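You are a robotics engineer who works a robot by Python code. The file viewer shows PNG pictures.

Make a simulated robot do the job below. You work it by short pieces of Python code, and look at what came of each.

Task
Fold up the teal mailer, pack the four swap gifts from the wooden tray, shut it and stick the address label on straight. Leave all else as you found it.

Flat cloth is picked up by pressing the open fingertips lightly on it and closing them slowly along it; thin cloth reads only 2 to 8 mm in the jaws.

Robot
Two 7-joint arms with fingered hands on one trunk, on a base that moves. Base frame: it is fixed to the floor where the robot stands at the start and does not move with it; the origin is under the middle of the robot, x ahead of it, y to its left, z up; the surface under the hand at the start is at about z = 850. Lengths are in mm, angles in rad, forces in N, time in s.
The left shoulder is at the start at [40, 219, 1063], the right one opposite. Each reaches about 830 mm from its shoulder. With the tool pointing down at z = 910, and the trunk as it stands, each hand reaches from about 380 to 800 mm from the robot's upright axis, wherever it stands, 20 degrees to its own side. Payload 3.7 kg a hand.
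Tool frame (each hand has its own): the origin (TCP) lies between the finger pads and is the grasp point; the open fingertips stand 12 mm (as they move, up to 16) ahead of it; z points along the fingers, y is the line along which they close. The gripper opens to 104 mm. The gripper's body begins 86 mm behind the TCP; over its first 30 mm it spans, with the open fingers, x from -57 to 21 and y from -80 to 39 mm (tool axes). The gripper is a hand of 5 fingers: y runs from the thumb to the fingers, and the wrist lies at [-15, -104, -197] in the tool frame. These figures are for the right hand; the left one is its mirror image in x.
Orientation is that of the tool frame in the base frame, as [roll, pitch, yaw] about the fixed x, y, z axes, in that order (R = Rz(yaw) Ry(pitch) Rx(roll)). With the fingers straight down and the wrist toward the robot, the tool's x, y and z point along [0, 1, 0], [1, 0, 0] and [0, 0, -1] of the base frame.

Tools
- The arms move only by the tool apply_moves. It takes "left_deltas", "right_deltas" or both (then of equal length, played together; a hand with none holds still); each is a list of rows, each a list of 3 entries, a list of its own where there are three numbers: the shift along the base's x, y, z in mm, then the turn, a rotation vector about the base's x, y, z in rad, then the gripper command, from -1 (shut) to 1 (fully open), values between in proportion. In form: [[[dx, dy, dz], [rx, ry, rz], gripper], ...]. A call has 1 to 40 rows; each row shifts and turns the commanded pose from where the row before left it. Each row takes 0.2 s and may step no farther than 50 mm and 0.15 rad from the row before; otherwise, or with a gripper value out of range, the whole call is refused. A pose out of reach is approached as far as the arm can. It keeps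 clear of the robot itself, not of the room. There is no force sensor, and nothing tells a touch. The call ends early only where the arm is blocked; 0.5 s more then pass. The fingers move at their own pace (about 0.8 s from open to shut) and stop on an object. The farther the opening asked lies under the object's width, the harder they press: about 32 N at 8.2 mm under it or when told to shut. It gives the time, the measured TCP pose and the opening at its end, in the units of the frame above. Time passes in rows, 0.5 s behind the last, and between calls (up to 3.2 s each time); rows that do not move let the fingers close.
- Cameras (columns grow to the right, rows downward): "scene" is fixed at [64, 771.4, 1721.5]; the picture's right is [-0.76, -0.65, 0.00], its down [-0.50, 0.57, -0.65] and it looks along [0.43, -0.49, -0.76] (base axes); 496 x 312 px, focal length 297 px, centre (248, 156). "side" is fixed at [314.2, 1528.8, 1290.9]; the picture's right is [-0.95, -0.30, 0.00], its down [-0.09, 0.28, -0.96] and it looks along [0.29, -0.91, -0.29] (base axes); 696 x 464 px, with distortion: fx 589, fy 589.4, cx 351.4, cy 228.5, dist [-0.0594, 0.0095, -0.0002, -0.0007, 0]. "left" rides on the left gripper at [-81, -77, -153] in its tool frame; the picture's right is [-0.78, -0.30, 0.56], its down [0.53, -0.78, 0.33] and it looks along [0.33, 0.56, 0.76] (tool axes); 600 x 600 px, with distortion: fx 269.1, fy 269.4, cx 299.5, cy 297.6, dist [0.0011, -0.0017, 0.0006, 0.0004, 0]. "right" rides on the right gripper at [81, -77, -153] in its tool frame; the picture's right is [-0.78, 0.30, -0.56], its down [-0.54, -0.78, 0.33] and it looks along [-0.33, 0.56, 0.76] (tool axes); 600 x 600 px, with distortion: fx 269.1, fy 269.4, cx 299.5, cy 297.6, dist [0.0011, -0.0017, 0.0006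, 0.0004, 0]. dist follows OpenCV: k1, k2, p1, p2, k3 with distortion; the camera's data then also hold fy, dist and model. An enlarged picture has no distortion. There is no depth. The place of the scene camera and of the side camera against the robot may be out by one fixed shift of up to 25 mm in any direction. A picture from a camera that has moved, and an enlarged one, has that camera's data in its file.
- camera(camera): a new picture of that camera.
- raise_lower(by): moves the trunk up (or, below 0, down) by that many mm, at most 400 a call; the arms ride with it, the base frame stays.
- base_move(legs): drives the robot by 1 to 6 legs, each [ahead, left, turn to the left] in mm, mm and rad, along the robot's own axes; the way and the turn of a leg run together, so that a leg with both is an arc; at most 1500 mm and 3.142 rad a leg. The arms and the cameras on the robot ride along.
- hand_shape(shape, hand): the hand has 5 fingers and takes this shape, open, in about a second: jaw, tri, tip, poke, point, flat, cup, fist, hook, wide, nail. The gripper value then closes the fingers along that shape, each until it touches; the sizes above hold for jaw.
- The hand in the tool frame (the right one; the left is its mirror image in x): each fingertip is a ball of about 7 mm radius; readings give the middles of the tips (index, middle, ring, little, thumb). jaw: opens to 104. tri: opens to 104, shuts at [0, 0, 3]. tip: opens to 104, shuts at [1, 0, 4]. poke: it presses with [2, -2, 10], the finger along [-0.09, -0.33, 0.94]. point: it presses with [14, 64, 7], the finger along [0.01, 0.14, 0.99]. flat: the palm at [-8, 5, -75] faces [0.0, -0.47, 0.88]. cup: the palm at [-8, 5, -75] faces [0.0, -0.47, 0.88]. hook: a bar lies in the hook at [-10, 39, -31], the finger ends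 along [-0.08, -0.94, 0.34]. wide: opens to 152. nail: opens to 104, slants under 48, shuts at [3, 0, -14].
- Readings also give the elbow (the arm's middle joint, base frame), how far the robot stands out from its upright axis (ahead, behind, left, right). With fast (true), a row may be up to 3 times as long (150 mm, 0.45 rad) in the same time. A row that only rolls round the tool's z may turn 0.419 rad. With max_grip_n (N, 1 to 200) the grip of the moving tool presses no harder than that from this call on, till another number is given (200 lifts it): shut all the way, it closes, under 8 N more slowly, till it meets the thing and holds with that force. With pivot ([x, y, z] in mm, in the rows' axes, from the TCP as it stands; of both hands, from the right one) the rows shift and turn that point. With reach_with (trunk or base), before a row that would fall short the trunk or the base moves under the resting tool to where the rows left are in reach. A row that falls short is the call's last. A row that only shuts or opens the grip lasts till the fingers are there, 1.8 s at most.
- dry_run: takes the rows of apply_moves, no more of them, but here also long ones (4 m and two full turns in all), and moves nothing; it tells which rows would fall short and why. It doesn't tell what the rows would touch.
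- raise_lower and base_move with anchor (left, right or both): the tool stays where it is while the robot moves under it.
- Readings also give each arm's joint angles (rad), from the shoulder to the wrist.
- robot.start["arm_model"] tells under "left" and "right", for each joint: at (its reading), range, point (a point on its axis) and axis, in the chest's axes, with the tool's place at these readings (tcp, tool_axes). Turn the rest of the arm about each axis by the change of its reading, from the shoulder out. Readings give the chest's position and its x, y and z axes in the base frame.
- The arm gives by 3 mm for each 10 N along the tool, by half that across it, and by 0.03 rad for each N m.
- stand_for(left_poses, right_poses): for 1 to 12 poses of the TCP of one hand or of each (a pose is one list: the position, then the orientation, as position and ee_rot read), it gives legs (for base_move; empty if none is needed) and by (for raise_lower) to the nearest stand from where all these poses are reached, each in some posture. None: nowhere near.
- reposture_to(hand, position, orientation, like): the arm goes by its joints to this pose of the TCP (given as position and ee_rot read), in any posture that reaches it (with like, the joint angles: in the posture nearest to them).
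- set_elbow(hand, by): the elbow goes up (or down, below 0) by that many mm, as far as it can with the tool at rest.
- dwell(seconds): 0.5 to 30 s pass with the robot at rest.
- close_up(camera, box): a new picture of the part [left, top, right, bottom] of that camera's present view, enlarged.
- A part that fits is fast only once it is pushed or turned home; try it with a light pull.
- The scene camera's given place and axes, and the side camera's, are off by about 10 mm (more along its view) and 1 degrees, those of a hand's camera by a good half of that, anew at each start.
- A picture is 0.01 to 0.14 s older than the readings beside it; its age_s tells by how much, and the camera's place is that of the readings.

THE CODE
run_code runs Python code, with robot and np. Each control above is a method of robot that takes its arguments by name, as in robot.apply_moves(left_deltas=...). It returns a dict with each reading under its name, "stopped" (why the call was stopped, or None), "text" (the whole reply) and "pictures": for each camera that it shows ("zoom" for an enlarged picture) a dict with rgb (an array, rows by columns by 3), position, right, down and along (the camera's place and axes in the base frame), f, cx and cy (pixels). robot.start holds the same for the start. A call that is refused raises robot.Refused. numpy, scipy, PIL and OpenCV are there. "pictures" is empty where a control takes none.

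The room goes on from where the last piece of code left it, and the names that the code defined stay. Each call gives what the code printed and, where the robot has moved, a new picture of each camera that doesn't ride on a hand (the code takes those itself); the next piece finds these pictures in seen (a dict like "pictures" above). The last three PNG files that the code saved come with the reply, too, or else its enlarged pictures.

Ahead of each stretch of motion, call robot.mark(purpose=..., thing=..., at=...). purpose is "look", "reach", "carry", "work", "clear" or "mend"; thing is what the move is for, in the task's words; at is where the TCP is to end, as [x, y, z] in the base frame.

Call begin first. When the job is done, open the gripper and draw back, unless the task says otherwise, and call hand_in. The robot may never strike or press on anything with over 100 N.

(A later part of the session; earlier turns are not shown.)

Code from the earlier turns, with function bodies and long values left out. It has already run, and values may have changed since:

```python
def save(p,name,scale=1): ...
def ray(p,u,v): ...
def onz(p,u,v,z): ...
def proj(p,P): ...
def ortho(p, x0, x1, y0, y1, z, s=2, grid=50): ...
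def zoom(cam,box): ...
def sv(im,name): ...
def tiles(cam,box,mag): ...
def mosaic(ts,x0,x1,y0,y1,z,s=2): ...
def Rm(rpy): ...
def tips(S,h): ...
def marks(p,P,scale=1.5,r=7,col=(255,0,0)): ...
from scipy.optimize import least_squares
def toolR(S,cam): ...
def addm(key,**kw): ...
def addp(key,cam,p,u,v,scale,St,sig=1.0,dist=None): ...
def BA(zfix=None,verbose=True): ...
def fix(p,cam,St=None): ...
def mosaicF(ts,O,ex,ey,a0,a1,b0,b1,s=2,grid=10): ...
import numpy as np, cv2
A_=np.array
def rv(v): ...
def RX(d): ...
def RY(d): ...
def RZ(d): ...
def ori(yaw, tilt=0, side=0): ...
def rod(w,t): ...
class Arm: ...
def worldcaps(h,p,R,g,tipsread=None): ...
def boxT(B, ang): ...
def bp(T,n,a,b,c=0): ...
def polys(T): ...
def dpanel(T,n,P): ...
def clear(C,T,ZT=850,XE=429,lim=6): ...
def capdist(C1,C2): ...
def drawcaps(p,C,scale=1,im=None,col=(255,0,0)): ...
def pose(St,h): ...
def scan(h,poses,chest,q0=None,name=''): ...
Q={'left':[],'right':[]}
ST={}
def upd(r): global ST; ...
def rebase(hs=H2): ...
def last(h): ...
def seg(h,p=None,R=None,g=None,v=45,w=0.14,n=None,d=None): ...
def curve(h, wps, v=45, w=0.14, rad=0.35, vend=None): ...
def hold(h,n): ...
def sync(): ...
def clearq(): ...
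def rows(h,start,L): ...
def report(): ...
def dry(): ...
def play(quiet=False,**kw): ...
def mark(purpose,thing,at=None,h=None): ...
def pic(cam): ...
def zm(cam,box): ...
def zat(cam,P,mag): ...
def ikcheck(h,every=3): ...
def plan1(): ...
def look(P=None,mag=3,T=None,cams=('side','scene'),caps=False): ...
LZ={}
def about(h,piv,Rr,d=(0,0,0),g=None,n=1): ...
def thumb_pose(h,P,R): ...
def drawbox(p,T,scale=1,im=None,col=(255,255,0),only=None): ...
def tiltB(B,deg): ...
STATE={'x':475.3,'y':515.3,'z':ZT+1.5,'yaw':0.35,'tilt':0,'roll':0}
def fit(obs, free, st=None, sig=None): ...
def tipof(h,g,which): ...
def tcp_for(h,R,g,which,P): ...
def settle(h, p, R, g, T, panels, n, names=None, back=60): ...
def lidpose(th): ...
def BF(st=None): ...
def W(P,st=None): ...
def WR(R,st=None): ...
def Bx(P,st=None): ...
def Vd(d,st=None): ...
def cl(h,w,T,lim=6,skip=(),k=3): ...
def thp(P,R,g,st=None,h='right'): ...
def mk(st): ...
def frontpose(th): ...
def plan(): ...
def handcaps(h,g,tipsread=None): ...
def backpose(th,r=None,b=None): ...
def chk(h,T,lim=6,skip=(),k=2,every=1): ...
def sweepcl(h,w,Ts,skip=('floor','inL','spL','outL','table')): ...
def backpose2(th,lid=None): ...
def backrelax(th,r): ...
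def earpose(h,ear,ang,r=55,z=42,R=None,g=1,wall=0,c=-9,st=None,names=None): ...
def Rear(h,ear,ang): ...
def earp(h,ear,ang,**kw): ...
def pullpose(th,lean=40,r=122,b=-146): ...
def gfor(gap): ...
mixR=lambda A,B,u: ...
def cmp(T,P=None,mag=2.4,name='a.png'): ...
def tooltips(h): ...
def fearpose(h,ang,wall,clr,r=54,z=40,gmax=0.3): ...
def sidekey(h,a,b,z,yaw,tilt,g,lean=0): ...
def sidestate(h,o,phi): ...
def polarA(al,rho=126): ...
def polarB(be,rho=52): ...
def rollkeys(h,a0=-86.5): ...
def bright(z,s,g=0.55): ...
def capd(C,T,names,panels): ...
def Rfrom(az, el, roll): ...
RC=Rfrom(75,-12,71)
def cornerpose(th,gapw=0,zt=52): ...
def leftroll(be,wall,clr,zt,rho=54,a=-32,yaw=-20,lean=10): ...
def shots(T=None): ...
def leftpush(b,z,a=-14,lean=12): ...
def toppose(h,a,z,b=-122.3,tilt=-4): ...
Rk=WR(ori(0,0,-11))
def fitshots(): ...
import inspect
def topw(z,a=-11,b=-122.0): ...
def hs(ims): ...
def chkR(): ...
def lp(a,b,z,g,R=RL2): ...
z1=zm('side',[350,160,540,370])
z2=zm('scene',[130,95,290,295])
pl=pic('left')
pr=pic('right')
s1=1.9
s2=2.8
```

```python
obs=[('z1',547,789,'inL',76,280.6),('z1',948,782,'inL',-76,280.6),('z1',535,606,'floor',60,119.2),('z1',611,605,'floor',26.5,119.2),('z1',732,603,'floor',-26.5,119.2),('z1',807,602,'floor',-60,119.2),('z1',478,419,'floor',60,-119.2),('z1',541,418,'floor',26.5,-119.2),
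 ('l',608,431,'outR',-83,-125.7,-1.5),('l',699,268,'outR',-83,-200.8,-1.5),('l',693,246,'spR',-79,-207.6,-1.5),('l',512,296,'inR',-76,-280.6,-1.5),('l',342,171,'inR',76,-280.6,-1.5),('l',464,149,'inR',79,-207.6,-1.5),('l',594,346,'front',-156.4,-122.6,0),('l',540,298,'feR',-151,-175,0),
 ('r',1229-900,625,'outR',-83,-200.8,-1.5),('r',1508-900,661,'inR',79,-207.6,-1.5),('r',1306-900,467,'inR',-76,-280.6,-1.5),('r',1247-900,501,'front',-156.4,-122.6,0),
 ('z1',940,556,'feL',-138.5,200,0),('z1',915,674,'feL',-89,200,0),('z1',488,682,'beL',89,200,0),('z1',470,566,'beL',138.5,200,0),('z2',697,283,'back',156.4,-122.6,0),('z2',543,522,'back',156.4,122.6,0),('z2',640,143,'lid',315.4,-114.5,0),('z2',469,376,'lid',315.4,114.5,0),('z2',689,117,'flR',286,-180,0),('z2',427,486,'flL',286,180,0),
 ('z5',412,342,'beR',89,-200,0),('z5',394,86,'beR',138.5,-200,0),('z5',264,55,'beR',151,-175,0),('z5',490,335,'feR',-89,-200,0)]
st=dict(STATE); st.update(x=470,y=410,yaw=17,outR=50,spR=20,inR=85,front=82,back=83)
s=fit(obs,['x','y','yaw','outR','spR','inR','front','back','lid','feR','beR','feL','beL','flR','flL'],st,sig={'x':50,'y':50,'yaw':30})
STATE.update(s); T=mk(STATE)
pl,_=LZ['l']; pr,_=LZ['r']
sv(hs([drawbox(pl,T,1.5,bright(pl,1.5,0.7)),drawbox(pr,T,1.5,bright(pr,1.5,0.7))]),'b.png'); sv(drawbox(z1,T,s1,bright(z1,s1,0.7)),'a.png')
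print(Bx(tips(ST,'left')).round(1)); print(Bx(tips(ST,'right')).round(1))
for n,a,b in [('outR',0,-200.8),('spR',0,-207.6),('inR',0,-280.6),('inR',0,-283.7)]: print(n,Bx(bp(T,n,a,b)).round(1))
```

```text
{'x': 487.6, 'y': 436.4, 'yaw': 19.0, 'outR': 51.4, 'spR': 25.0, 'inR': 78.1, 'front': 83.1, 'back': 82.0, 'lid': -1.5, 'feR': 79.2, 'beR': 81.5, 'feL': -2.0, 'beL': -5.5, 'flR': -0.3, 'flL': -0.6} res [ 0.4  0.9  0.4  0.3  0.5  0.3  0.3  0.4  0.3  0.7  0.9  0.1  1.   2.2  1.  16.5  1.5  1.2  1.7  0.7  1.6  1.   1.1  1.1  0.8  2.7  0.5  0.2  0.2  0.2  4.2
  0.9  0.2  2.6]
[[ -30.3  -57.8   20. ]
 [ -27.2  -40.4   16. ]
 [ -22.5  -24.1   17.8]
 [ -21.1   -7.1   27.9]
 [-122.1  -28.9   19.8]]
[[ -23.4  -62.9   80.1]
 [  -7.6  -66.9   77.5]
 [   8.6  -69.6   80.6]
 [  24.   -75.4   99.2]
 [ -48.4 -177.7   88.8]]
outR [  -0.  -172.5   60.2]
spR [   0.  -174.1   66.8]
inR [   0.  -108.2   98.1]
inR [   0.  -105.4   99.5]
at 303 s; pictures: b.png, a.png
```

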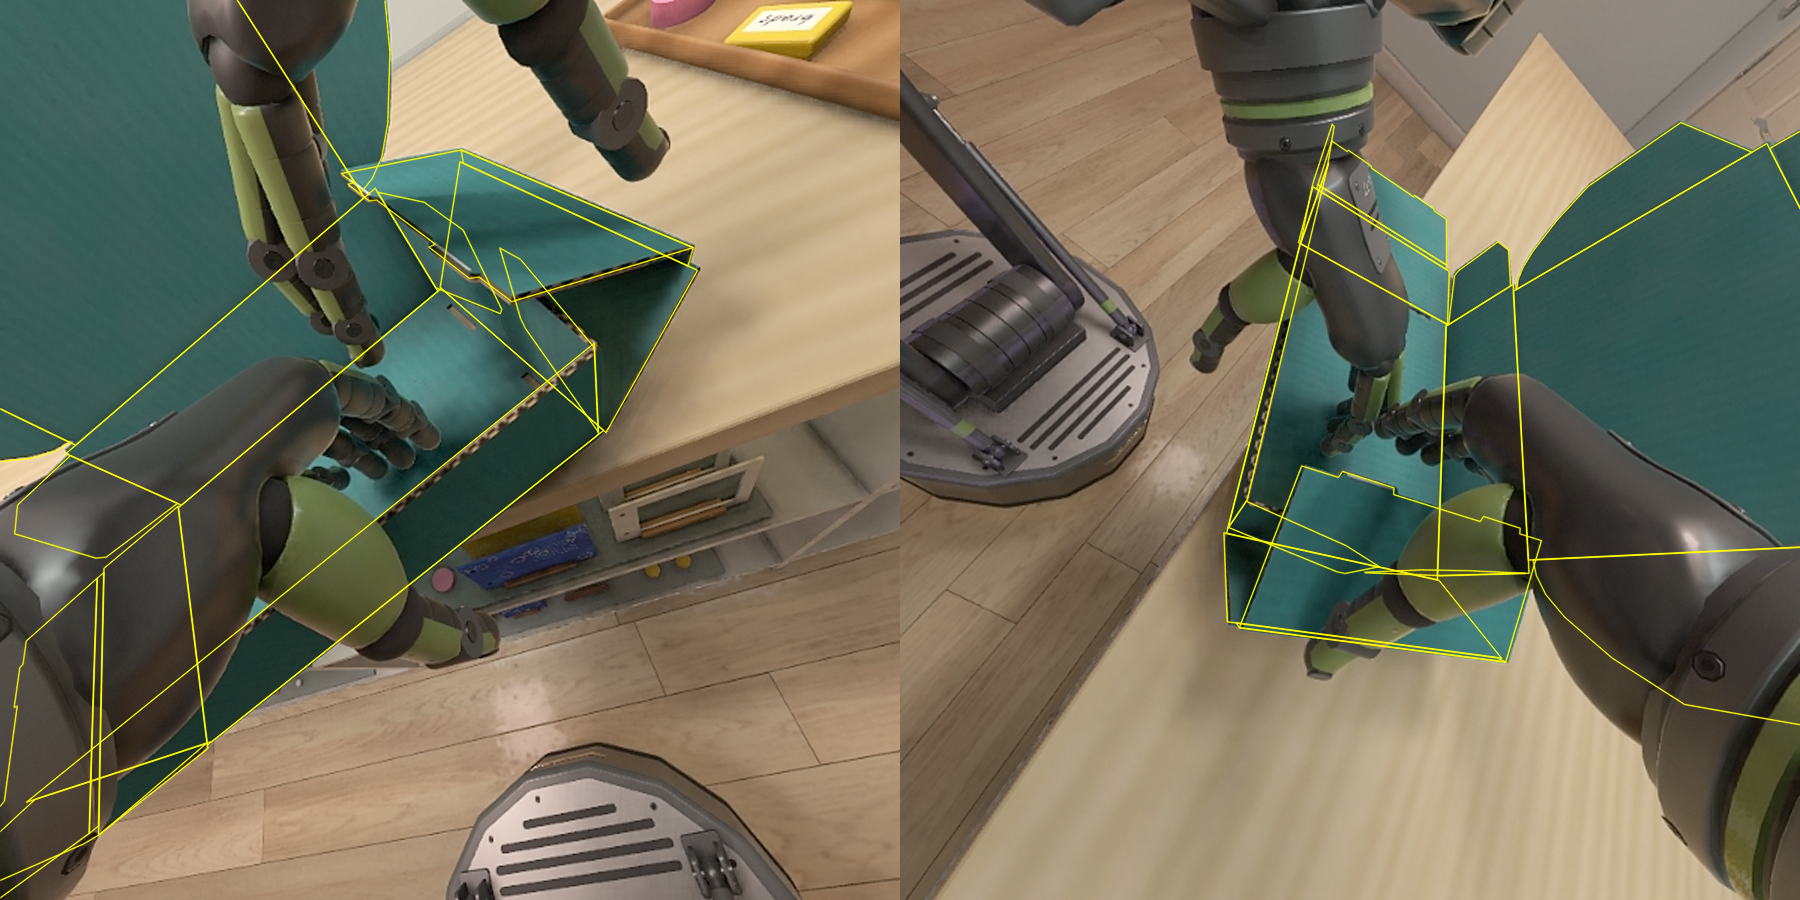

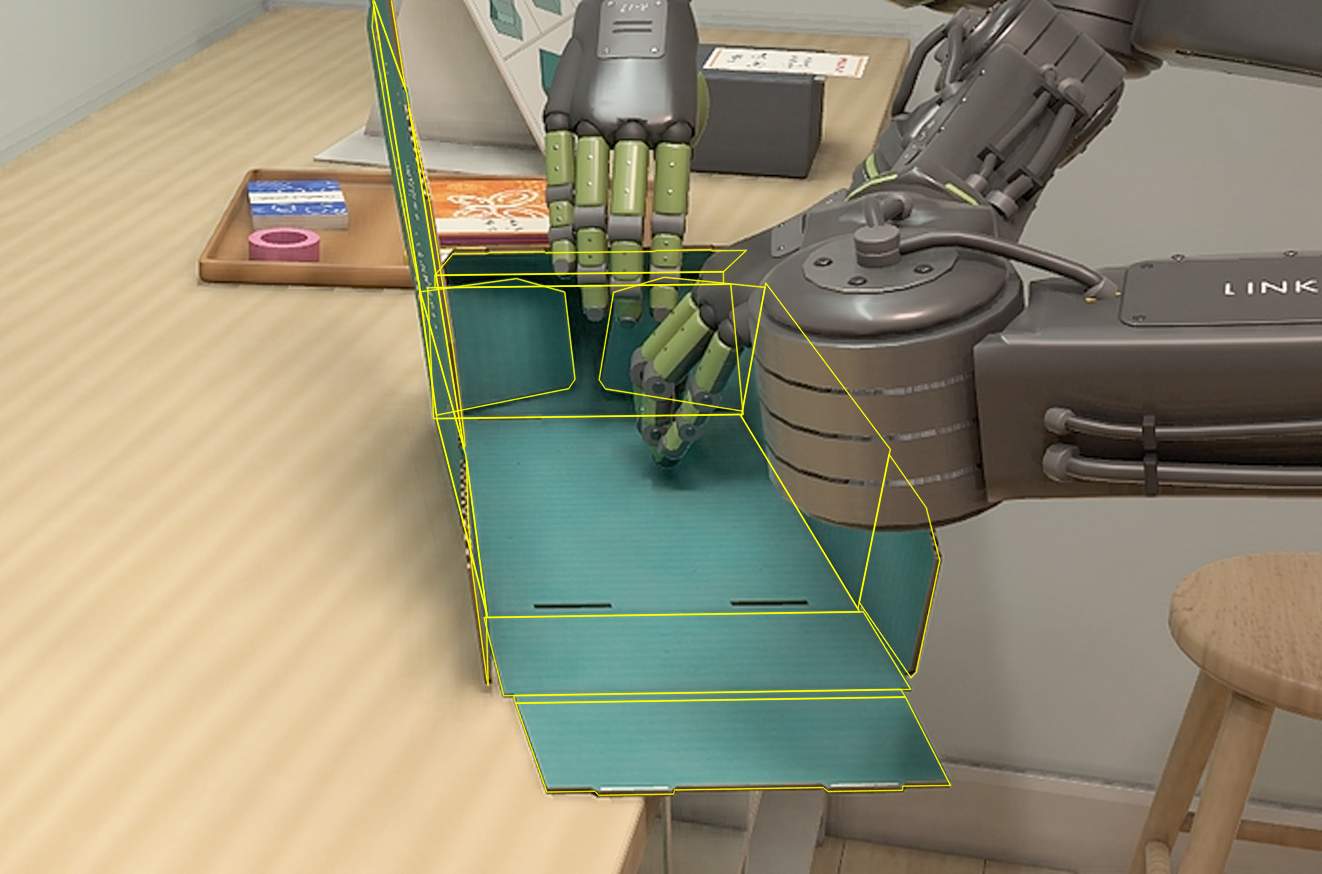

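```python
RCb=RZ(-7)@RC; Rkb=RZ(-4.4)@Rk
S0=dict(STATE); S1=dict(STATE,x=492,y=490,yaw=0)
T0b=mk(S0); T1=mk(S1)
clearq()
# left: shift along the wall and clamp
def lclamp(st,g,b=-15,z=40,wall=None,da=0):
    wall=st['front'] if wall is None else wall
    a=-81.4-(z-1.5)/np.tan(np.radians(wall))
    return W([a+da,b,z+3],st)+0*WR(Rkb,st)[:,2],WR(Rkb,st),g
wl1=lclamp(S0,-0.2,da=2); wl2=lclamp(S0,-1); wl3=lclamp(S1,-1,wall=90)
for w,T_ in [(wl1,T0b),(wl2,T0b),(wl3,mk(dict(S1,front=90,outR=90,spR=28,inR=90)))]: print(w[0].round(1),cl('left',w,T_,k=6,lim=15))
def pinchR(bt,zt,bm,zm,a=4,st=None,yaw=90,lean=3,h='right'):
    s=1 if h=='right' else -1
    def mkw(x):
        R=WR(ori(s*yaw,x[0],s*lean),st); p=tcp_for(h,R,x[1],'thumb',W([a+6,s*bt,zt],st)); return p,R,float(x[1])
    def f(x):
        p,R,g=mkw(x); P=Bx(p+R@tipof(h,g,'middle'),st); return [s*P[1]-bm,P[2]-zm]
    return mkw(least_squares(f,[20,0.2],bounds=([-40,-1],[70,1])).x)
def thumbat(o,rho=48,gap=0):
    o=np.radians(o); return -125.7-rho*np.cos(o)-(8.8+gap)*np.sin(o), 1.5+rho*np.sin(o)-(8.8+gap)*np.cos(o)
for o,gap,bm,zm,sp,inn in [(51,15,-105,116,25,78),(51,3,-96,112,25,78),(65,0,-88,108,25,78),(80,0,-82,100,25,78),(90,0,-76,90,25,78),(90,0,-73,76,26,82),(90,0,-74,62,30,92),(90,0,-79,50,35,100)]:
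    w=pinchR(*thumbat(o,48,gap),bm,zm,st=S1); T_=mk(dict(S1,front=90,outR=o,spR=sp,inR=inn))
    C=worldcaps('right',*w)
    print(o,w[0].round(0),round(w[2],2),'tilt',np.degrees(np.arccos(-w[1][2,2])).round(0),'zmin',round(min(min(a[2],b[2])-r for n,a,b,r in C)),cl('right',w,T_,k=5,lim=12),capdist(C,worldcaps('left',*wl3)))
```

```text
[413.  394.8 892.5] []
[411.1 394.1 892.5] [(-2.2, 'index', 'front'), (-2.1, 'middle', 'front'), (-1.1, 'thumb', 'front'), (-0.5, 'ring', 'front'), (4.7, 'little', 'front'), (7.2, 'indexD', 'front')]
[410.6 475.  892.5] [(-2.2, 'index', 'front'), (-1.7, 'middle', 'front'), (-1.0, 'thumb', 'front'), (-0.2, 'ring', 'front'), (4.3, 'little', 'front'), (5.5, 'indexD', 'front')]
51 [502. 348. 921.] 0.95 tilt 54.0 zmin 866 [(9.3, 'middle', 'inR'), (10.0, 'ring', 'inR'), (10.1, 'index', 'inR')] (np.float64(95.3), 'index', 'indexM')
51 [502. 357. 923.] 0.77 tilt 51.0 zmin 873 [(2.8, 'thumb', 'outR'), (6.4, 'thumbD', 'outR'), (6.7, 'thumbD', 'spR'), (8.8, 'ring', 'inR'), (9.9, 'middle', 'inR')] (np.float64(88.3), 'index', 'indexM')
65 [502. 367. 927.] 0.53 tilt 47.0 zmin 883 [(-0.2, 'thumb', 'outR'), (7.6, 'middle', 'inR'), (8.9, 'index', 'inR'), (10.5, 'thumbD', 'outR'), (10.6, 'ring', 'inR')] (np.float64(81.7), 'index', 'indexP')
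80 [502. 375. 926.] 0.27 tilt 43.0 zmin 889 [(-0.3, 'thumb', 'beR'), (-0.2, 'thumb', 'outR'), (8.7, 'thumb', 'feR'), (11.8, 'middle', 'inR')] (np.float64(75.9), 'index', 'indexP')
90 [502. 383. 922.] 0.09 tilt 37.0 zmin 892 [(-6.6, 'thumb', 'beR'), (-0.2, 'thumb', 'outR'), (7.6, 'thumb', 'feR'), (8.6, 'middle', 'inR'), (9.2, 'thumbD', 'beR')] (np.float64(70.1), 'index', 'indexP')
90 [502. 385. 916.] 0.01 tilt 25.0 zmin 892 [(-6.6, 'thumb', 'beR'), (-0.2, 'thumb', 'outR'), (-0.0, 'middle', 'inR'), (1.0, 'index', 'inR'), (3.0, 'ring', 'inR')] (np.float64(67.3), 'index', 'indexP')
90 [502. 385. 909.] -0.09 tilt 14.0 zmin 892 [(-6.6, 'thumb', 'beR'), (-0.8, 'middle', 'inR'), (-0.2, 'thumb', 'outR'), (0.2, 'index', 'inR'), (2.1, 'ring', 'inR')] (np.float64(66.8), 'indexD', 'indexP')
90 [502. 383. 903.] -0.21 tilt 4.0 zmin 892 [(-6.6, 'thumb', 'beR'), (-1.5, 'middle', 'inR'), (-0.6, 'index', 'inR'), (-0.2, 'thumb', 'outR'), (1.4, 'ring', 'inR')] (np.float64(67.0), 'indexP', 'indexP')
at 303 s; pictures: none, as the robot has not moved
```

```python
clearq()
pR,RR,gR=last('right'); pL,RL,gL=last('left')
wpre=pinchR(*thumbat(51,48,16),-106,117,st=S1)
wwait=(wpre[0]+A_([0,-5,85]),mixR(RR,wpre[1],0.7),1.0)
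curve('right',[(pR+A_([0,0,48]),RR,1.0),wwait],v=25)
hold('left',1)
curve('left',[(pL+Vd([-2,22,12]),mixR(RL,wl1[1],0.6),0.3),(wl1[0],wl1[1],-0.1)],v=18)
seg('left',*wl2,n=2); hold('left',2)
n=max(len(Q['left']),len(Q['right'])); hold('right',n-len(Q['right'])); hold('left',n-len(Q['left']))
chk('left',T0b,k=3,lim=10); chk('right',T0b,k=3,lim=15)
print([round(float(capdist(worldcaps('left',*a),worldcaps('right',*b))[0])) for a,b in zip(Q['left'],Q['right'])])
print(dry()['text'][:60])
```

```text
0 [429. 376. 873.] 0.55 zmin 859 [(6.5, 'middle', 'floor'), (7.2, 'ring', 'floor'), (9.5, 'middle', 'table')]
1 [423. 390. 881.] 0.38 zmin 867 []
2 [413. 395. 892.] -0.1 zmin 879 []
3 [412. 394. 892.] -0.55 zmin 879 [(9.3, 'thumb', 'front')]
4 [411. 394. 892.] -1.0 zmin 879 [(-2.2, 'index', 'front'), (-2.1, 'middle', 'front'), (-1.1, 'thumb', 'front')]
5 [411. 394. 892.] -1.0 zmin 879 [(-2.2, 'index', 'front'), (-2.1, 'middle', 'front'), (-1.1, 'thumb', 'front')]
6 [411. 394. 892.] -1.0 zmin 879 [(-2.2, 'index', 'front'), (-2.1, 'middle', 'front'), (-1.1, 'thumb', 'front')]
0 [495. 314. 961.] 1.0 zmin 945 []
1 [496. 316. 983.] 1.0 zmin 969 []
2 [497. 321. 990.] 1.0 zmin 974 []
3 [498. 326. 994.] 1.0 zmin 970 []
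4 [500. 331. 998.] 1.0 zmin 967 []
5 [ 501.  336. 1002.] 1.0 zmin 964 []
6 [ 502.  342. 1006.] 1.0 zmin 962 []
[14, 29, 42, 46, 53, 60, 68]
7 rows: every row is in reach
left fingertips at the last pose, as now bent (base frame): [[459.0, 400.0, 891.0], [453.0, 417.0, 887.0], [449.0, 433.0, 888.0], [441.0, 448.0, 898.0], [365.0, 378.0, 891.0]]
right fingertips at the last pose, as now bent (base frame): [[494.0, 387.0, 1040.0], [511.0, 390.0, 1039.0], [527.0, 389.0, 1042.0], [544.0, 376.0, 1055.0], [503.0, 293.0, 970.0]]
every row is in reach
left fingertips at the last pose, as n
at 305 s; pictures: scene, side
```

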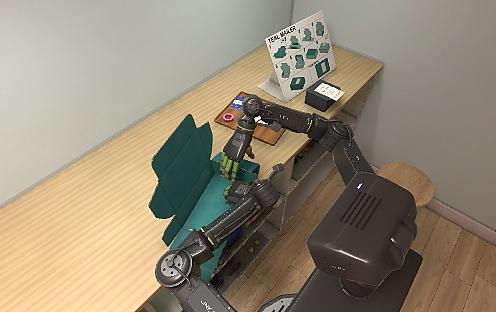

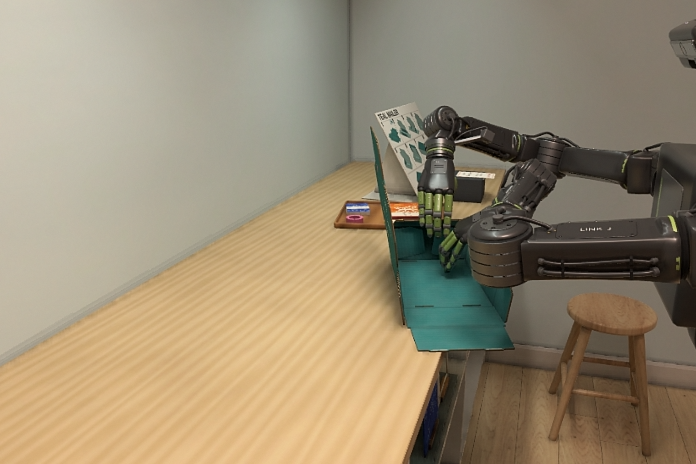

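```python
mark('mend','teal mailer: take its front wall',h='left'); play(max_grip_n=28)
clearq()
w3=lclamp(S1,-1,wall=86); w3=(w3[0]+A_([0,0,0.5]),w3[1],-1)
p0,R0_,_=last('left')
for u in [0.05,0.15,0.3,0.47,0.64,0.8,0.92,1.0]: seg('left',p0+(w3[0]-p0)*u,mixR(R0_,w3[1],u),-1,n=1)
print(dry()['text'][:40])
mark('mend','teal mailer: slide it back square on the table',h='left'); play()
STATE.update(x=492,y=490,yaw=0,front=86)
T=mk(STATE)
def views(T=None,box1=[335,160,525,390]):
    z1=zm('side',box1); LZ['z1']=(z1,1.9); pl=pic('left'); pr=pic('right'); LZ['l']=(pl,1.5); LZ['r']=(pr,1.5)
    f=lambda z,s: bright(z,s,0.7) if T is None else drawbox(z,T,s,bright(z,s,0.7))
    sv(f(z1,1.9),'a.png'); sv(hs([f(pl,1.5),f(pr,1.5)]),'b.png')
views(T)
```

```text
l at [410.5 392.2 894. ] off [-0.6 -1.9  1.5] [0.  0.2 0.1] w 18.3 q [ 1.57 -0.03 -1.5   1.84  0.94 -1.84  2.11] elb [356.9, 700.6, 1063.0]
r at [ 502.2  339.3 1006. ] off [ 0.1 -2.4 -0.5] [0.  0.2 0.5] w 97.6 q [ 1.25  0.83 -0.88  1.31 -0.7   1.42  2.03] elb [265.6, 64.6, 1006.6]
t 307.3 stopped None chest [4.0, 500.8, 1062.6]
8 rows: every row is in reach
left fingertips at the last pose, as now bent (base frame): [[421.0, 467.0, 891.0], [423.0, 483.0, 888.0], [425.0, 500.0, 889.0], [425.0, 518.0, 898.0], [389.0, 474.0, 891.0]]
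every row is in reach
left fingertips at
l at [407.4 474.8 893.4] off [-0.5 -0.2  0.4] [-0.1 -0.1 -0.1] w 0.1 q [ 1.62  0.37 -1.53  2.15  0.97 -1.54  1.81] elb [339.9, 820.7, 1076.9]
r at [ 501.8  340.1 1005.6] off [-0.3 -1.6 -0.9] [-0.2  0.2  0.5] w 97.6 q [ 1.26  0.84 -0.9   1.3  -0.69  1.42  2.03] elb [265.6, 64.6, 1006.6]
t 309.4 stopped None chest [5.0, 502.8, 1060.6]
Traceback (most recent call last):
  File "code160", line 14, in <module>
    views(T)
    ~~~~~^^^
  File "code160", line 11, in views
    z1=zm('side',box1); LZ['z1']=(z1,1.9); pl=pic('left'); pr=pic('right'); LZ['l']=(pl,1.5); LZ['r']=(pr,1.5)
TypeError: 'int' object is not callable
at 309 s; pictures: scene, side
```

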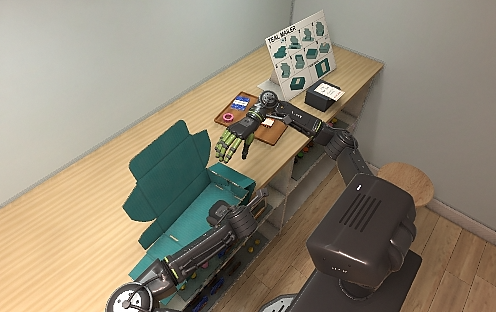

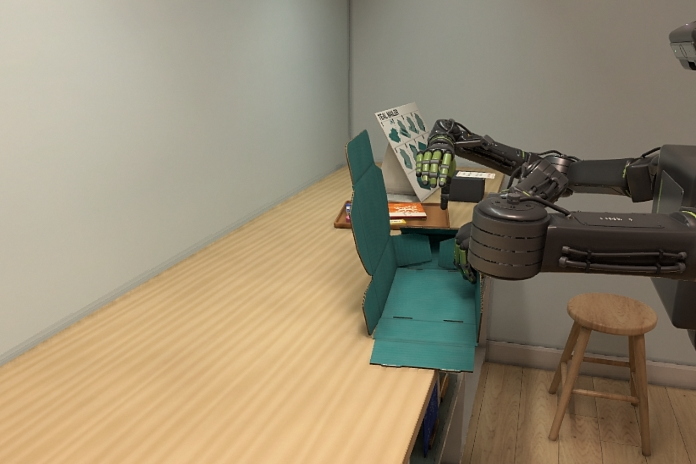

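```python
import dis,gc,types
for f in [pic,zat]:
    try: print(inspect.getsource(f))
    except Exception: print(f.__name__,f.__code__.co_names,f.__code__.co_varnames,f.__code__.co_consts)
c=[o for o in gc.get_objects() if isinstance(o,types.FunctionType) and o.__name__=='zm']; print(c)
dis.dis(pic)
```

```text
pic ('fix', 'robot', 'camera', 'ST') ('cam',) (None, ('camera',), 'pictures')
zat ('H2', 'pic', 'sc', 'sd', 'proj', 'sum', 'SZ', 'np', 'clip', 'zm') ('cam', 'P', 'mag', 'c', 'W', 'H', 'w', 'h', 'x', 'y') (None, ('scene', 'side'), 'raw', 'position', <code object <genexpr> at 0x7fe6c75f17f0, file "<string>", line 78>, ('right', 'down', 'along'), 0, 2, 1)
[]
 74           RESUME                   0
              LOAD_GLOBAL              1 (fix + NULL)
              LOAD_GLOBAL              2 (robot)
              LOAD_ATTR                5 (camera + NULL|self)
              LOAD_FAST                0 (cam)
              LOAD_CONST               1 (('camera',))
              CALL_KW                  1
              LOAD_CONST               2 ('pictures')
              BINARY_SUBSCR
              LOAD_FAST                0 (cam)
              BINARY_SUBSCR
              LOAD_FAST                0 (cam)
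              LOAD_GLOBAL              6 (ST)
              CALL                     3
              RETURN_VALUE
at 309 s; pictures: none, as the robot has not moved
```

```python
def zm(cam,box): return fix(robot.close_up(camera=cam,box=[int(round(v)) for v in box])['pictures']['zoom'],cam,ST)
KEEP={k:v for k,v in globals().items() if isinstance(v,types.FunctionType)}
views(T)
```

```text
at 312 s; pictures: a.png, b.png
```

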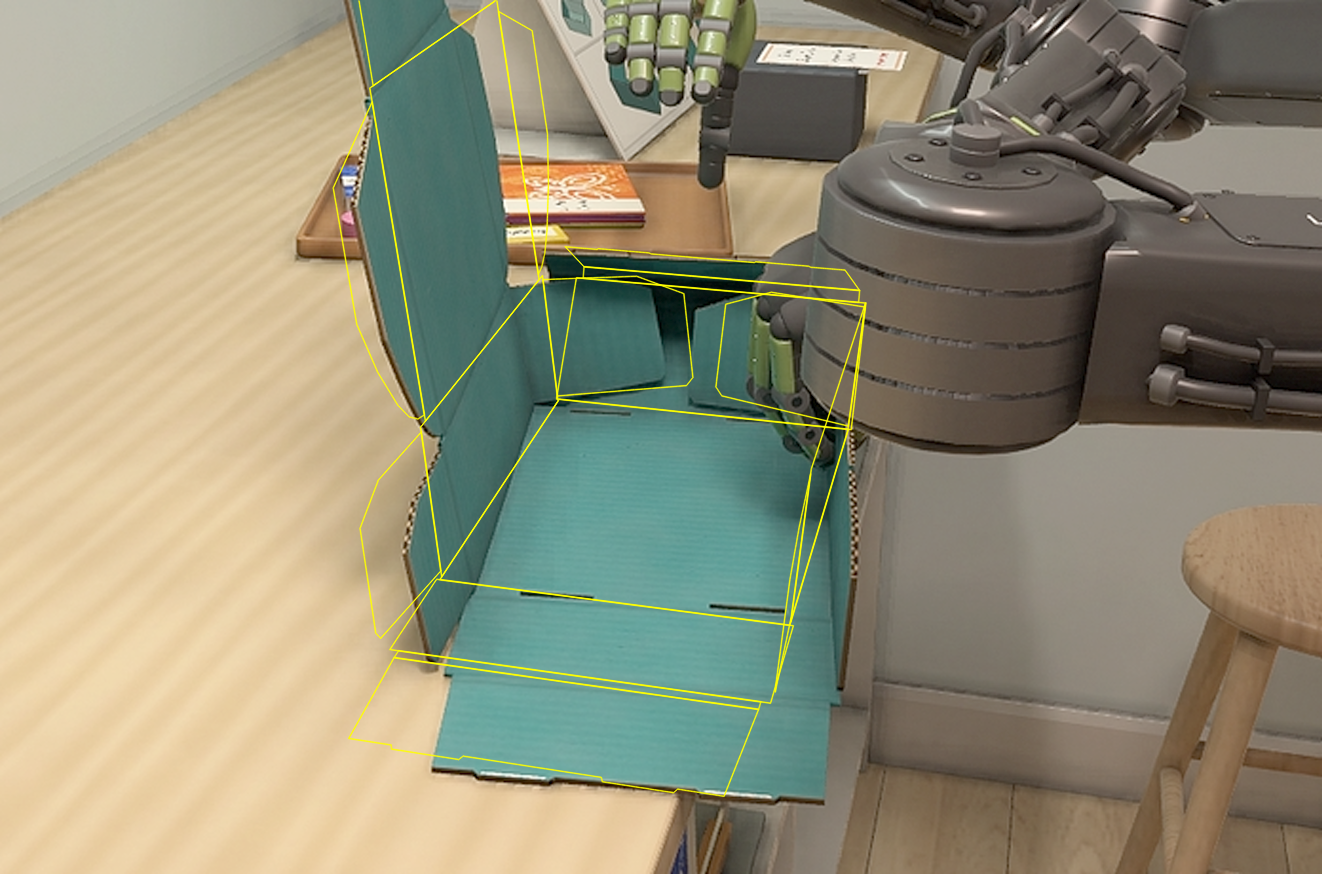

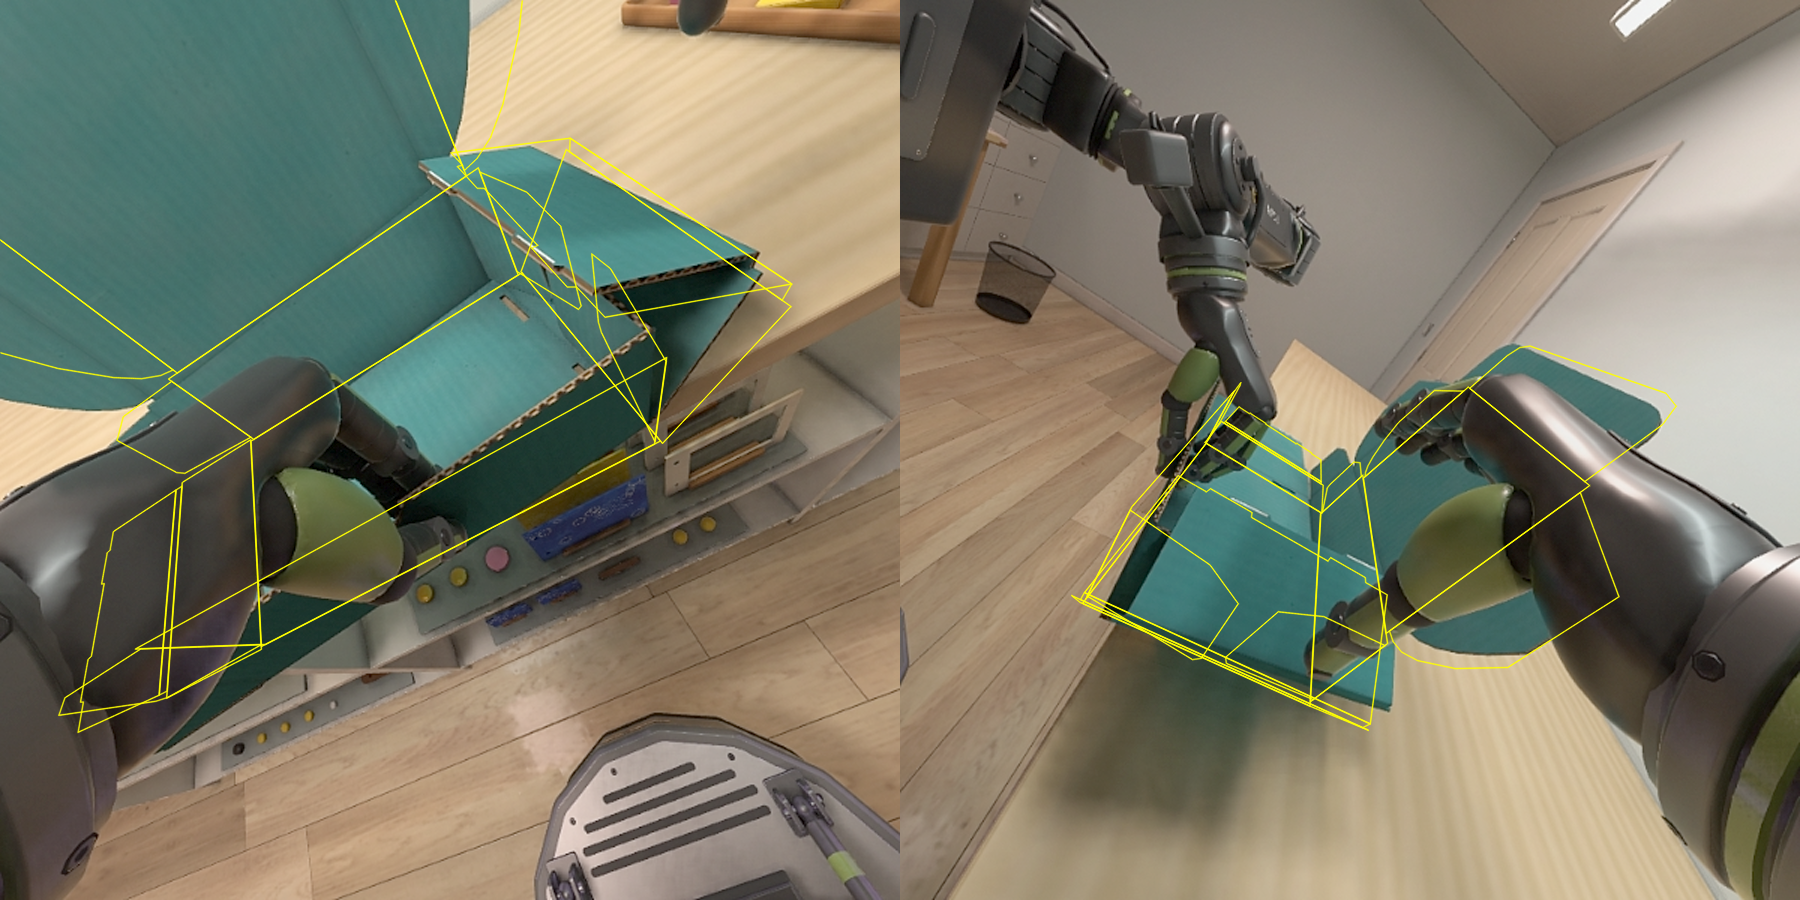

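```python
obs=[('z1',433,767,'inL',76,280.6),('z1',824,798,'inL',-76,280.6),('z1',521,593,'floor',60,119.2),('z1',593,597,'floor',26.5,119.2),('z1',710,605,'floor',-26.5,119.2),('z1',784,610,'floor',-60,119.2),('z1',570,411,'floor',60,-119.2),('z1',630,414,'floor',26.5,-119.2),
 ('l',662,414,'outR',-83,-125.7,-1.5),('l',762,271,'outR',-83,-200.8,-1.5),('l',758,254,'spR',-79,-207.6,-1.5),('l',595,289,'inR',-76,-280.6,-1.5),('l',419,161,'inR',76,-280.6,-1.5),('l',652,331,'front',-156.4,-122.6,0),
 ('r',1102-900,616,'outR',-83,-200.8,-1.5),('r',1391-900,711,'outR',83,-200.8,-1.5),('z1',842,689,'feL',-89,200,0),('z1',855,580,'feL',-138.5,200,0),('z1',430,659,'beL',89,200,0),('z1',407,553,'beL',138.5,200,0),('z1',441,437,'back',156.4,122.6,0),('z1',368,100,'lid',315.4,114.5,0),('z1',509,287,'back',156.4,-122.6,0)]
st=dict(STATE); st.update(yaw=6)
s=fit(obs,['x','y','yaw','outR','spR','inR','front','back','lid','feL','beL'],st,sig={'x':50,'y':50,'yaw':30})
STATE.update(s); T=mk(STATE)
print(Bx(tips(ST,'left')).round(1)); print(tooltips('left'))
```

```text
{'x': 488.2, 'y': 495.1, 'yaw': 7.1, 'outR': 53.0, 'spR': 21.8, 'inR': 79.9, 'front': 86.9, 'back': 78.4, 'lid': -0.9, 'feL': -1.2, 'beL': -5.1} res [1.3 0.5 0.7 0.  0.4 0.7 0.5 0.2 3.9 1.1 1.3 0.3 0.5 1.6 2.1 1.6 0.5 0.3 0.8 0.5 3.2 1.5 2.2]
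[[-78.3 -16.6  39.3]
 [-76.6   0.1  38.8]
 [-76.4  15.6  39.1]
 [-74.2  33.9  47.9]
 [-90.  -10.2  42.5]]
[[-5.0, 5.0, 6.0], [12.0, 4.0, 3.0], [27.0, 2.0, -0.0], [43.0, 2.0, -12.0], [-1.0, -7.0, 2.0]]
at 312 s; pictures: none, as the robot has not moved
```

```python
clearq()
piv=A_([470,490,0.]); dy=-6.5
about('left',piv,RZ(dy),d=(2,0,0),n=3); hold('left',1)
c=piv+RZ(dy)@(A_([STATE['x'],STATE['y'],0])-piv)+A_([2,0,0])
S2=dict(STATE,x=c[0],y=c[1],yaw=STATE['yaw']+dy,front=83); T2=mk(S2); print(S2)
def lfloor(st,b,a=-18,z=10.3,g=0.5,tilt=-4,lean=9,yaw=0,h='left'):
    s=1 if h=='left' else -1
    R=WR(ori(s*yaw,tilt,-s*lean),st); p=tcp_for(h,R,g,'middle',W([a,s*b,z],st)); return p,R,g
wf1=lfloor(S2,-4,z=26); wf2=lfloor(S2,-4,z=12); wf3=lfloor(S2,-4,z=0.5)
p0,R0_,_=last('left')
seg('left',p0+A_([4,0,0]),R0_,-0.4,n=1); seg('left',(p0+wf1[0])/2+A_([0,0,4]),mixR(R0_,wf1[1],0.5),0.3,n=1); seg('left',*wf1,n=2); seg('left',*wf2,n=1); seg('left',*wf3,n=2)
wpre=pinchR(*thumbat(53,48,14),-103,116,st=S2)
hold('right',4); curve('right',[(wpre[0]+A_([0,-6,30]),wpre[1],1.0),wpre],v=16)
n=max(len(Q['left']),len(Q['right'])); hold('right',n-len(Q['right'])); hold('left',n-len(Q['left']))
chk('left',T2,k=3,lim=10); chk('right',T2,k=3,lim=15)
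print([round(float(capdist(worldcaps('left',*a),worldcaps('right',*b))[0])) for a,b in zip(Q['left'],Q['right'])])
print(dry()['text'][:60])
for n_,a,b,r in worldcaps('left',*wf2)[:8]+worldcaps('left',*wf2)[16:19]: print(n_,Bx(a,S2).round(0),Bx(b,S2).round(0),r)
```

```text
{'x': np.float64(490.6670959688802), 'y': np.float64(493.009147958835), 'z': 851.0, 'yaw': 0.5621618128913228, 'tilt': 0, 'roll': 0, 'back': 78.35217193698074, 'lid': -0.9379924063634459, 'flR': -0.3392197914071056, 'flL': -0.6023785328544966, 'front': 83, 'feL': -1.2409351896347909, 'feR': 79.24356021097914, 'beR': 81.4999324008773, 'beL': -5.085022102164588, 'outR': 53.011010161549386, 'spR': 21.83503980276672, 'inR': 79.9449946503362}
0 [408. 477. 893.] -1.0 zmin 879 [(-4.4, 'thumb', 'front'), (0.8, 'index', 'front'), (1.7, 'middle', 'front')]
1 [408. 480. 893.] -1.0 zmin 879 [(-4.7, 'thumb', 'front'), (0.8, 'index', 'front'), (2.3, 'middle', 'front')]
2 [409. 482. 893.] -1.0 zmin 879 [(-5.1, 'thumb', 'front'), (0.9, 'index', 'front'), (3.0, 'middle', 'front')]
3 [409. 482. 893.] -1.0 zmin 879 [(-5.1, 'thumb', 'front'), (0.9, 'index', 'front'), (3.0, 'middle', 'front')]
4 [413. 482. 893.] -0.4 zmin 879 [(5.9, 'thumb', 'front')]
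5 [418. 480. 893.] 0.3 zmin 878 []
6 [423. 479. 889.] 0.4 zmin 873 []
7 [427. 478. 884.] 0.5 zmin 868 [(8.4, 'thumbD', 'front')]
8 [427. 478. 870.] 0.5 zmin 854 [(1.5, 'middle', 'floor'), (2.0, 'thumbB', 'front'), (2.8, 'ring', 'floor')]
9 [427. 478. 865.] 0.5 zmin 848 [(-4.3, 'middle', 'floor'), (-3.0, 'ring', 'floor'), (-2.0, 'thumbB', 'front')]
10 [427. 478. 859.] 0.5 zmin 842 [(-7.5, 'middle', 'floor'), (-7.5, 'ring', 'floor'), (-7.0, 'middle', 'table')]
0 [ 502.  342. 1006.] 1.0 zmin 962 []
1 [ 502.  342. 1006.] 1.0 zmin 962 []
2 [ 502.  342. 1006.] 1.0 zmin 962 []
3 [ 502.  342. 1006.] 1.0 zmin 962 []
4 [502. 343. 992.] 1.0 zmin 944 []
5 [502. 344. 978.] 1.0 zmin 927 [(14.6, 'thumb', 'inR')]
6 [502. 346. 964.] 1.0 zmin 910 [(2.5, 'thumb', 'spR'), (3.3, 'thumb', 'inR'), (6.8, 'thumb', 'outR')]
7 [502. 347. 950.] 0.99 zmin 895 [(3.3, 'thumb', 'outR'), (3.6, 'thumb', 'spR'), (7.8, 'thumb', 'inR')]
8 [502. 350. 936.] 0.96 zmin 881 [(8.6, 'thumb', 'outR'), (11.0, 'thumbD', 'outR'), (11.0, 'thumbD', 'spR')]
9 [502. 353. 923.] 0.92 zmin 868 [(8.6, 'middle', 'inR'), (9.3, 'index', 'inR'), (9.3, 'ring', 'inR')]
10 [502. 353. 923.] 0.92 zmin 868 [(8.6, 'middle', 'inR'), (9.3, 'index', 'inR'), (9.3, 'ring', 'inR')]
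[106, 106, 107, 107, 102, 95, 91, 87, 85, 82, 83]
11 rows: every row is in reach
left fingertips at the last pose, as now bent (base frame): [[432.0, 470.0, 855.0], [431.0, 486.0, 855.0], [429.0, 504.0, 855.0], [429.0, 521.0, 865.0], [420.0, 475.0, 857.0]]
right fingertips at the last pose, as now bent (base frame): [[495.0, 387.0, 968.0], [512.0, 390.0, 967.0], [528.0, 388.0, 970.0], [545.0, 372.0, 979.0], [502.0, 316.0, 874.0]]
every row is in reach
left fingertips at the last pose, as n
index [-18. -21.  15.] [-16. -18.  33.] 7.5
indexD [-16. -18.  33.] [-18. -15.  60.] 8.5
indexP [-18. -15.  60.] [-35. -10. 106.] 9.5
indexM [-35. -10. 106.] [-100.    2.  151.] 15.0
middle [-18.  -4.  12.] [-13.  -1.  30.] 7.5
middleD [-13.  -1.  30.] [-12.   3.  59.] 8.5
middleP [-12.   3.  59.] [-31.  11. 108.] 9.5
middleM [-31.  11. 108.] [-100.   17.  148.] 15.0
thumb [-110.  -15.   22.] [-114.  -11.   43.] 7.5
thumbD [-114.  -11.   43.] [-107.   -6.   78.] 9.5
thumbB [-103.   -4.   90.] [-95.   1. 117.] 16.0
at 314 s; pictures: scene, side
```

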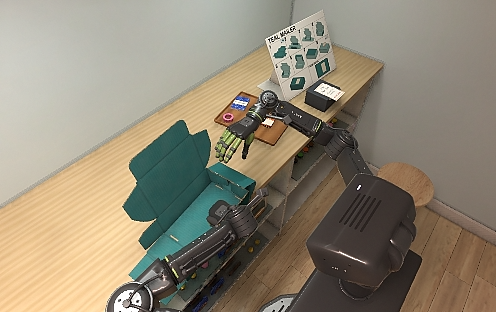

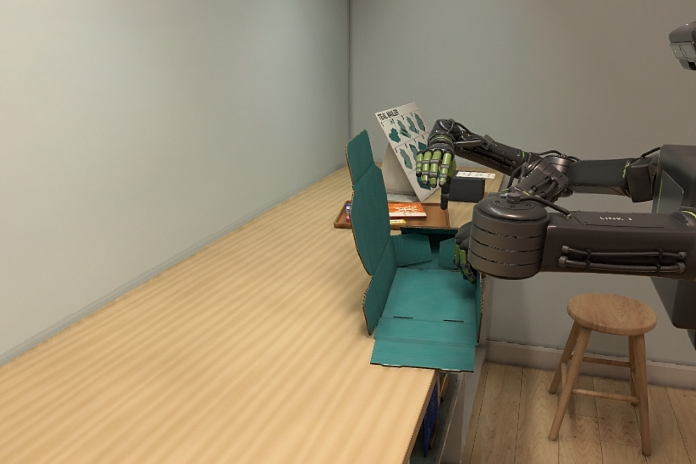

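```python
clearq()
about('left',piv,RZ(dy),d=(2,0,0),n=3); hold('left',1)
kw=dict(a=-24,g=0.5,tilt=-3)
wf1=lfloor(S2,-4,z=26,**kw); wf2=lfloor(S2,-4,z=12,**kw); wf3=lfloor(S2,-4,z=0.5,**kw)
p0,R0_,_=last('left')
seg('left',p0+A_([3,0,0]),R0_,-0.3,n=1); seg('left',(p0+wf1[0])/2+A_([-2,0,4]),mixR(R0_,wf1[1],0.5),0.4,n=1); seg('left',*wf1,n=2); seg('left',*wf2,n=1); seg('left',*wf3,n=2)
wpre=pinchR(*thumbat(53,48,14),-103,116,st=S2)
hold('right',3); curve('right',[(wpre[0]+A_([0,-22,50]),wpre[1],1.0),(wpre[0]+A_([0,-14,12]),wpre[1],1.0),wpre],v=14)
n=max(len(Q['left']),len(Q['right'])); hold('right',n-len(Q['right'])); hold('left',n-len(Q['left']))
print(cl('left',wf2,T2,k=5,lim=12)); chk('right',T2,k=2,lim=15)
r=dry(); assert 'every row' in r['text']
mark('mend','teal mailer: square it and hold its floor',h='left'); play()
STATE.update(S2); T=mk(STATE); views(T)
```

```text
[(1.5, 'middle', 'floor'), (2.8, 'ring', 'floor'), (4.5, 'middle', 'table'), (4.9, 'index', 'floor'), (5.8, 'ring', 'table')]
0 [ 502.  342. 1006.] 1.0 zmin 962 []
1 [ 502.  342. 1006.] 1.0 zmin 962 []
2 [ 502.  342. 1006.] 1.0 zmin 962 []
3 [502. 338. 994.] 1.0 zmin 945 []
4 [502. 334. 981.] 1.0 zmin 928 []
5 [502. 332. 968.] 1.0 zmin 913 [(13.7, 'thumb', 'spR'), (14.3, 'thumb', 'inR')]
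6 [502. 334. 956.] 1.0 zmin 899 [(12.9, 'thumb', 'spR'), (13.1, 'thumb', 'outR')]
7 [502. 337. 943.] 1.0 zmin 887 []
8 [502. 343. 931.] 0.98 zmin 876 []
9 [502. 353. 923.] 0.92 zmin 868 [(8.6, 'middle', 'inR'), (9.3, 'index', 'inR')]
10 [502. 353. 923.] 0.92 zmin 868 [(8.6, 'middle', 'inR'), (9.3, 'index', 'inR')]
11 rows: every row is in reach
left fingertips at the last pose, as now bent (base frame): [[426.0, 470.0, 855.0], [425.0, 486.0, 854.0], [422.0, 504.0, 855.0], [423.0, 521.0, 864.0], [414.0, 475.0, 856.0]]
right fingertips at the last pose, as now bent (base frame): [[495.0, 387.0, 968.0], [512.0, 389.0, 968.0], [528.0, 388.0, 970.0], [545.0, 372.0, 979.0], [502.0, 316.0, 874.0]]
l at [420.6 475.9 867.1] off [-0.6 -2.2  9. ] [ 0.4 -1.4  0. ] w 75.9 q [ 1.57  0.34 -1.57  2.06  0.94 -1.54  1.79] elb [346.8, 812.5, 1061.1]
r at [502.  351.2 922.8] off [-0.2 -1.4  0.3] [ 0.3 -0.2  0.2] w 99.7 q [ 0.94  0.79 -0.81  1.24 -0.51  1.36  1.71] elb [242.2, 72.2, 930.6]
t 318.9 stopped None chest [1.9, 502.5, 1059.9]
at 319 s; pictures: scene, side, a.png, b.png
```

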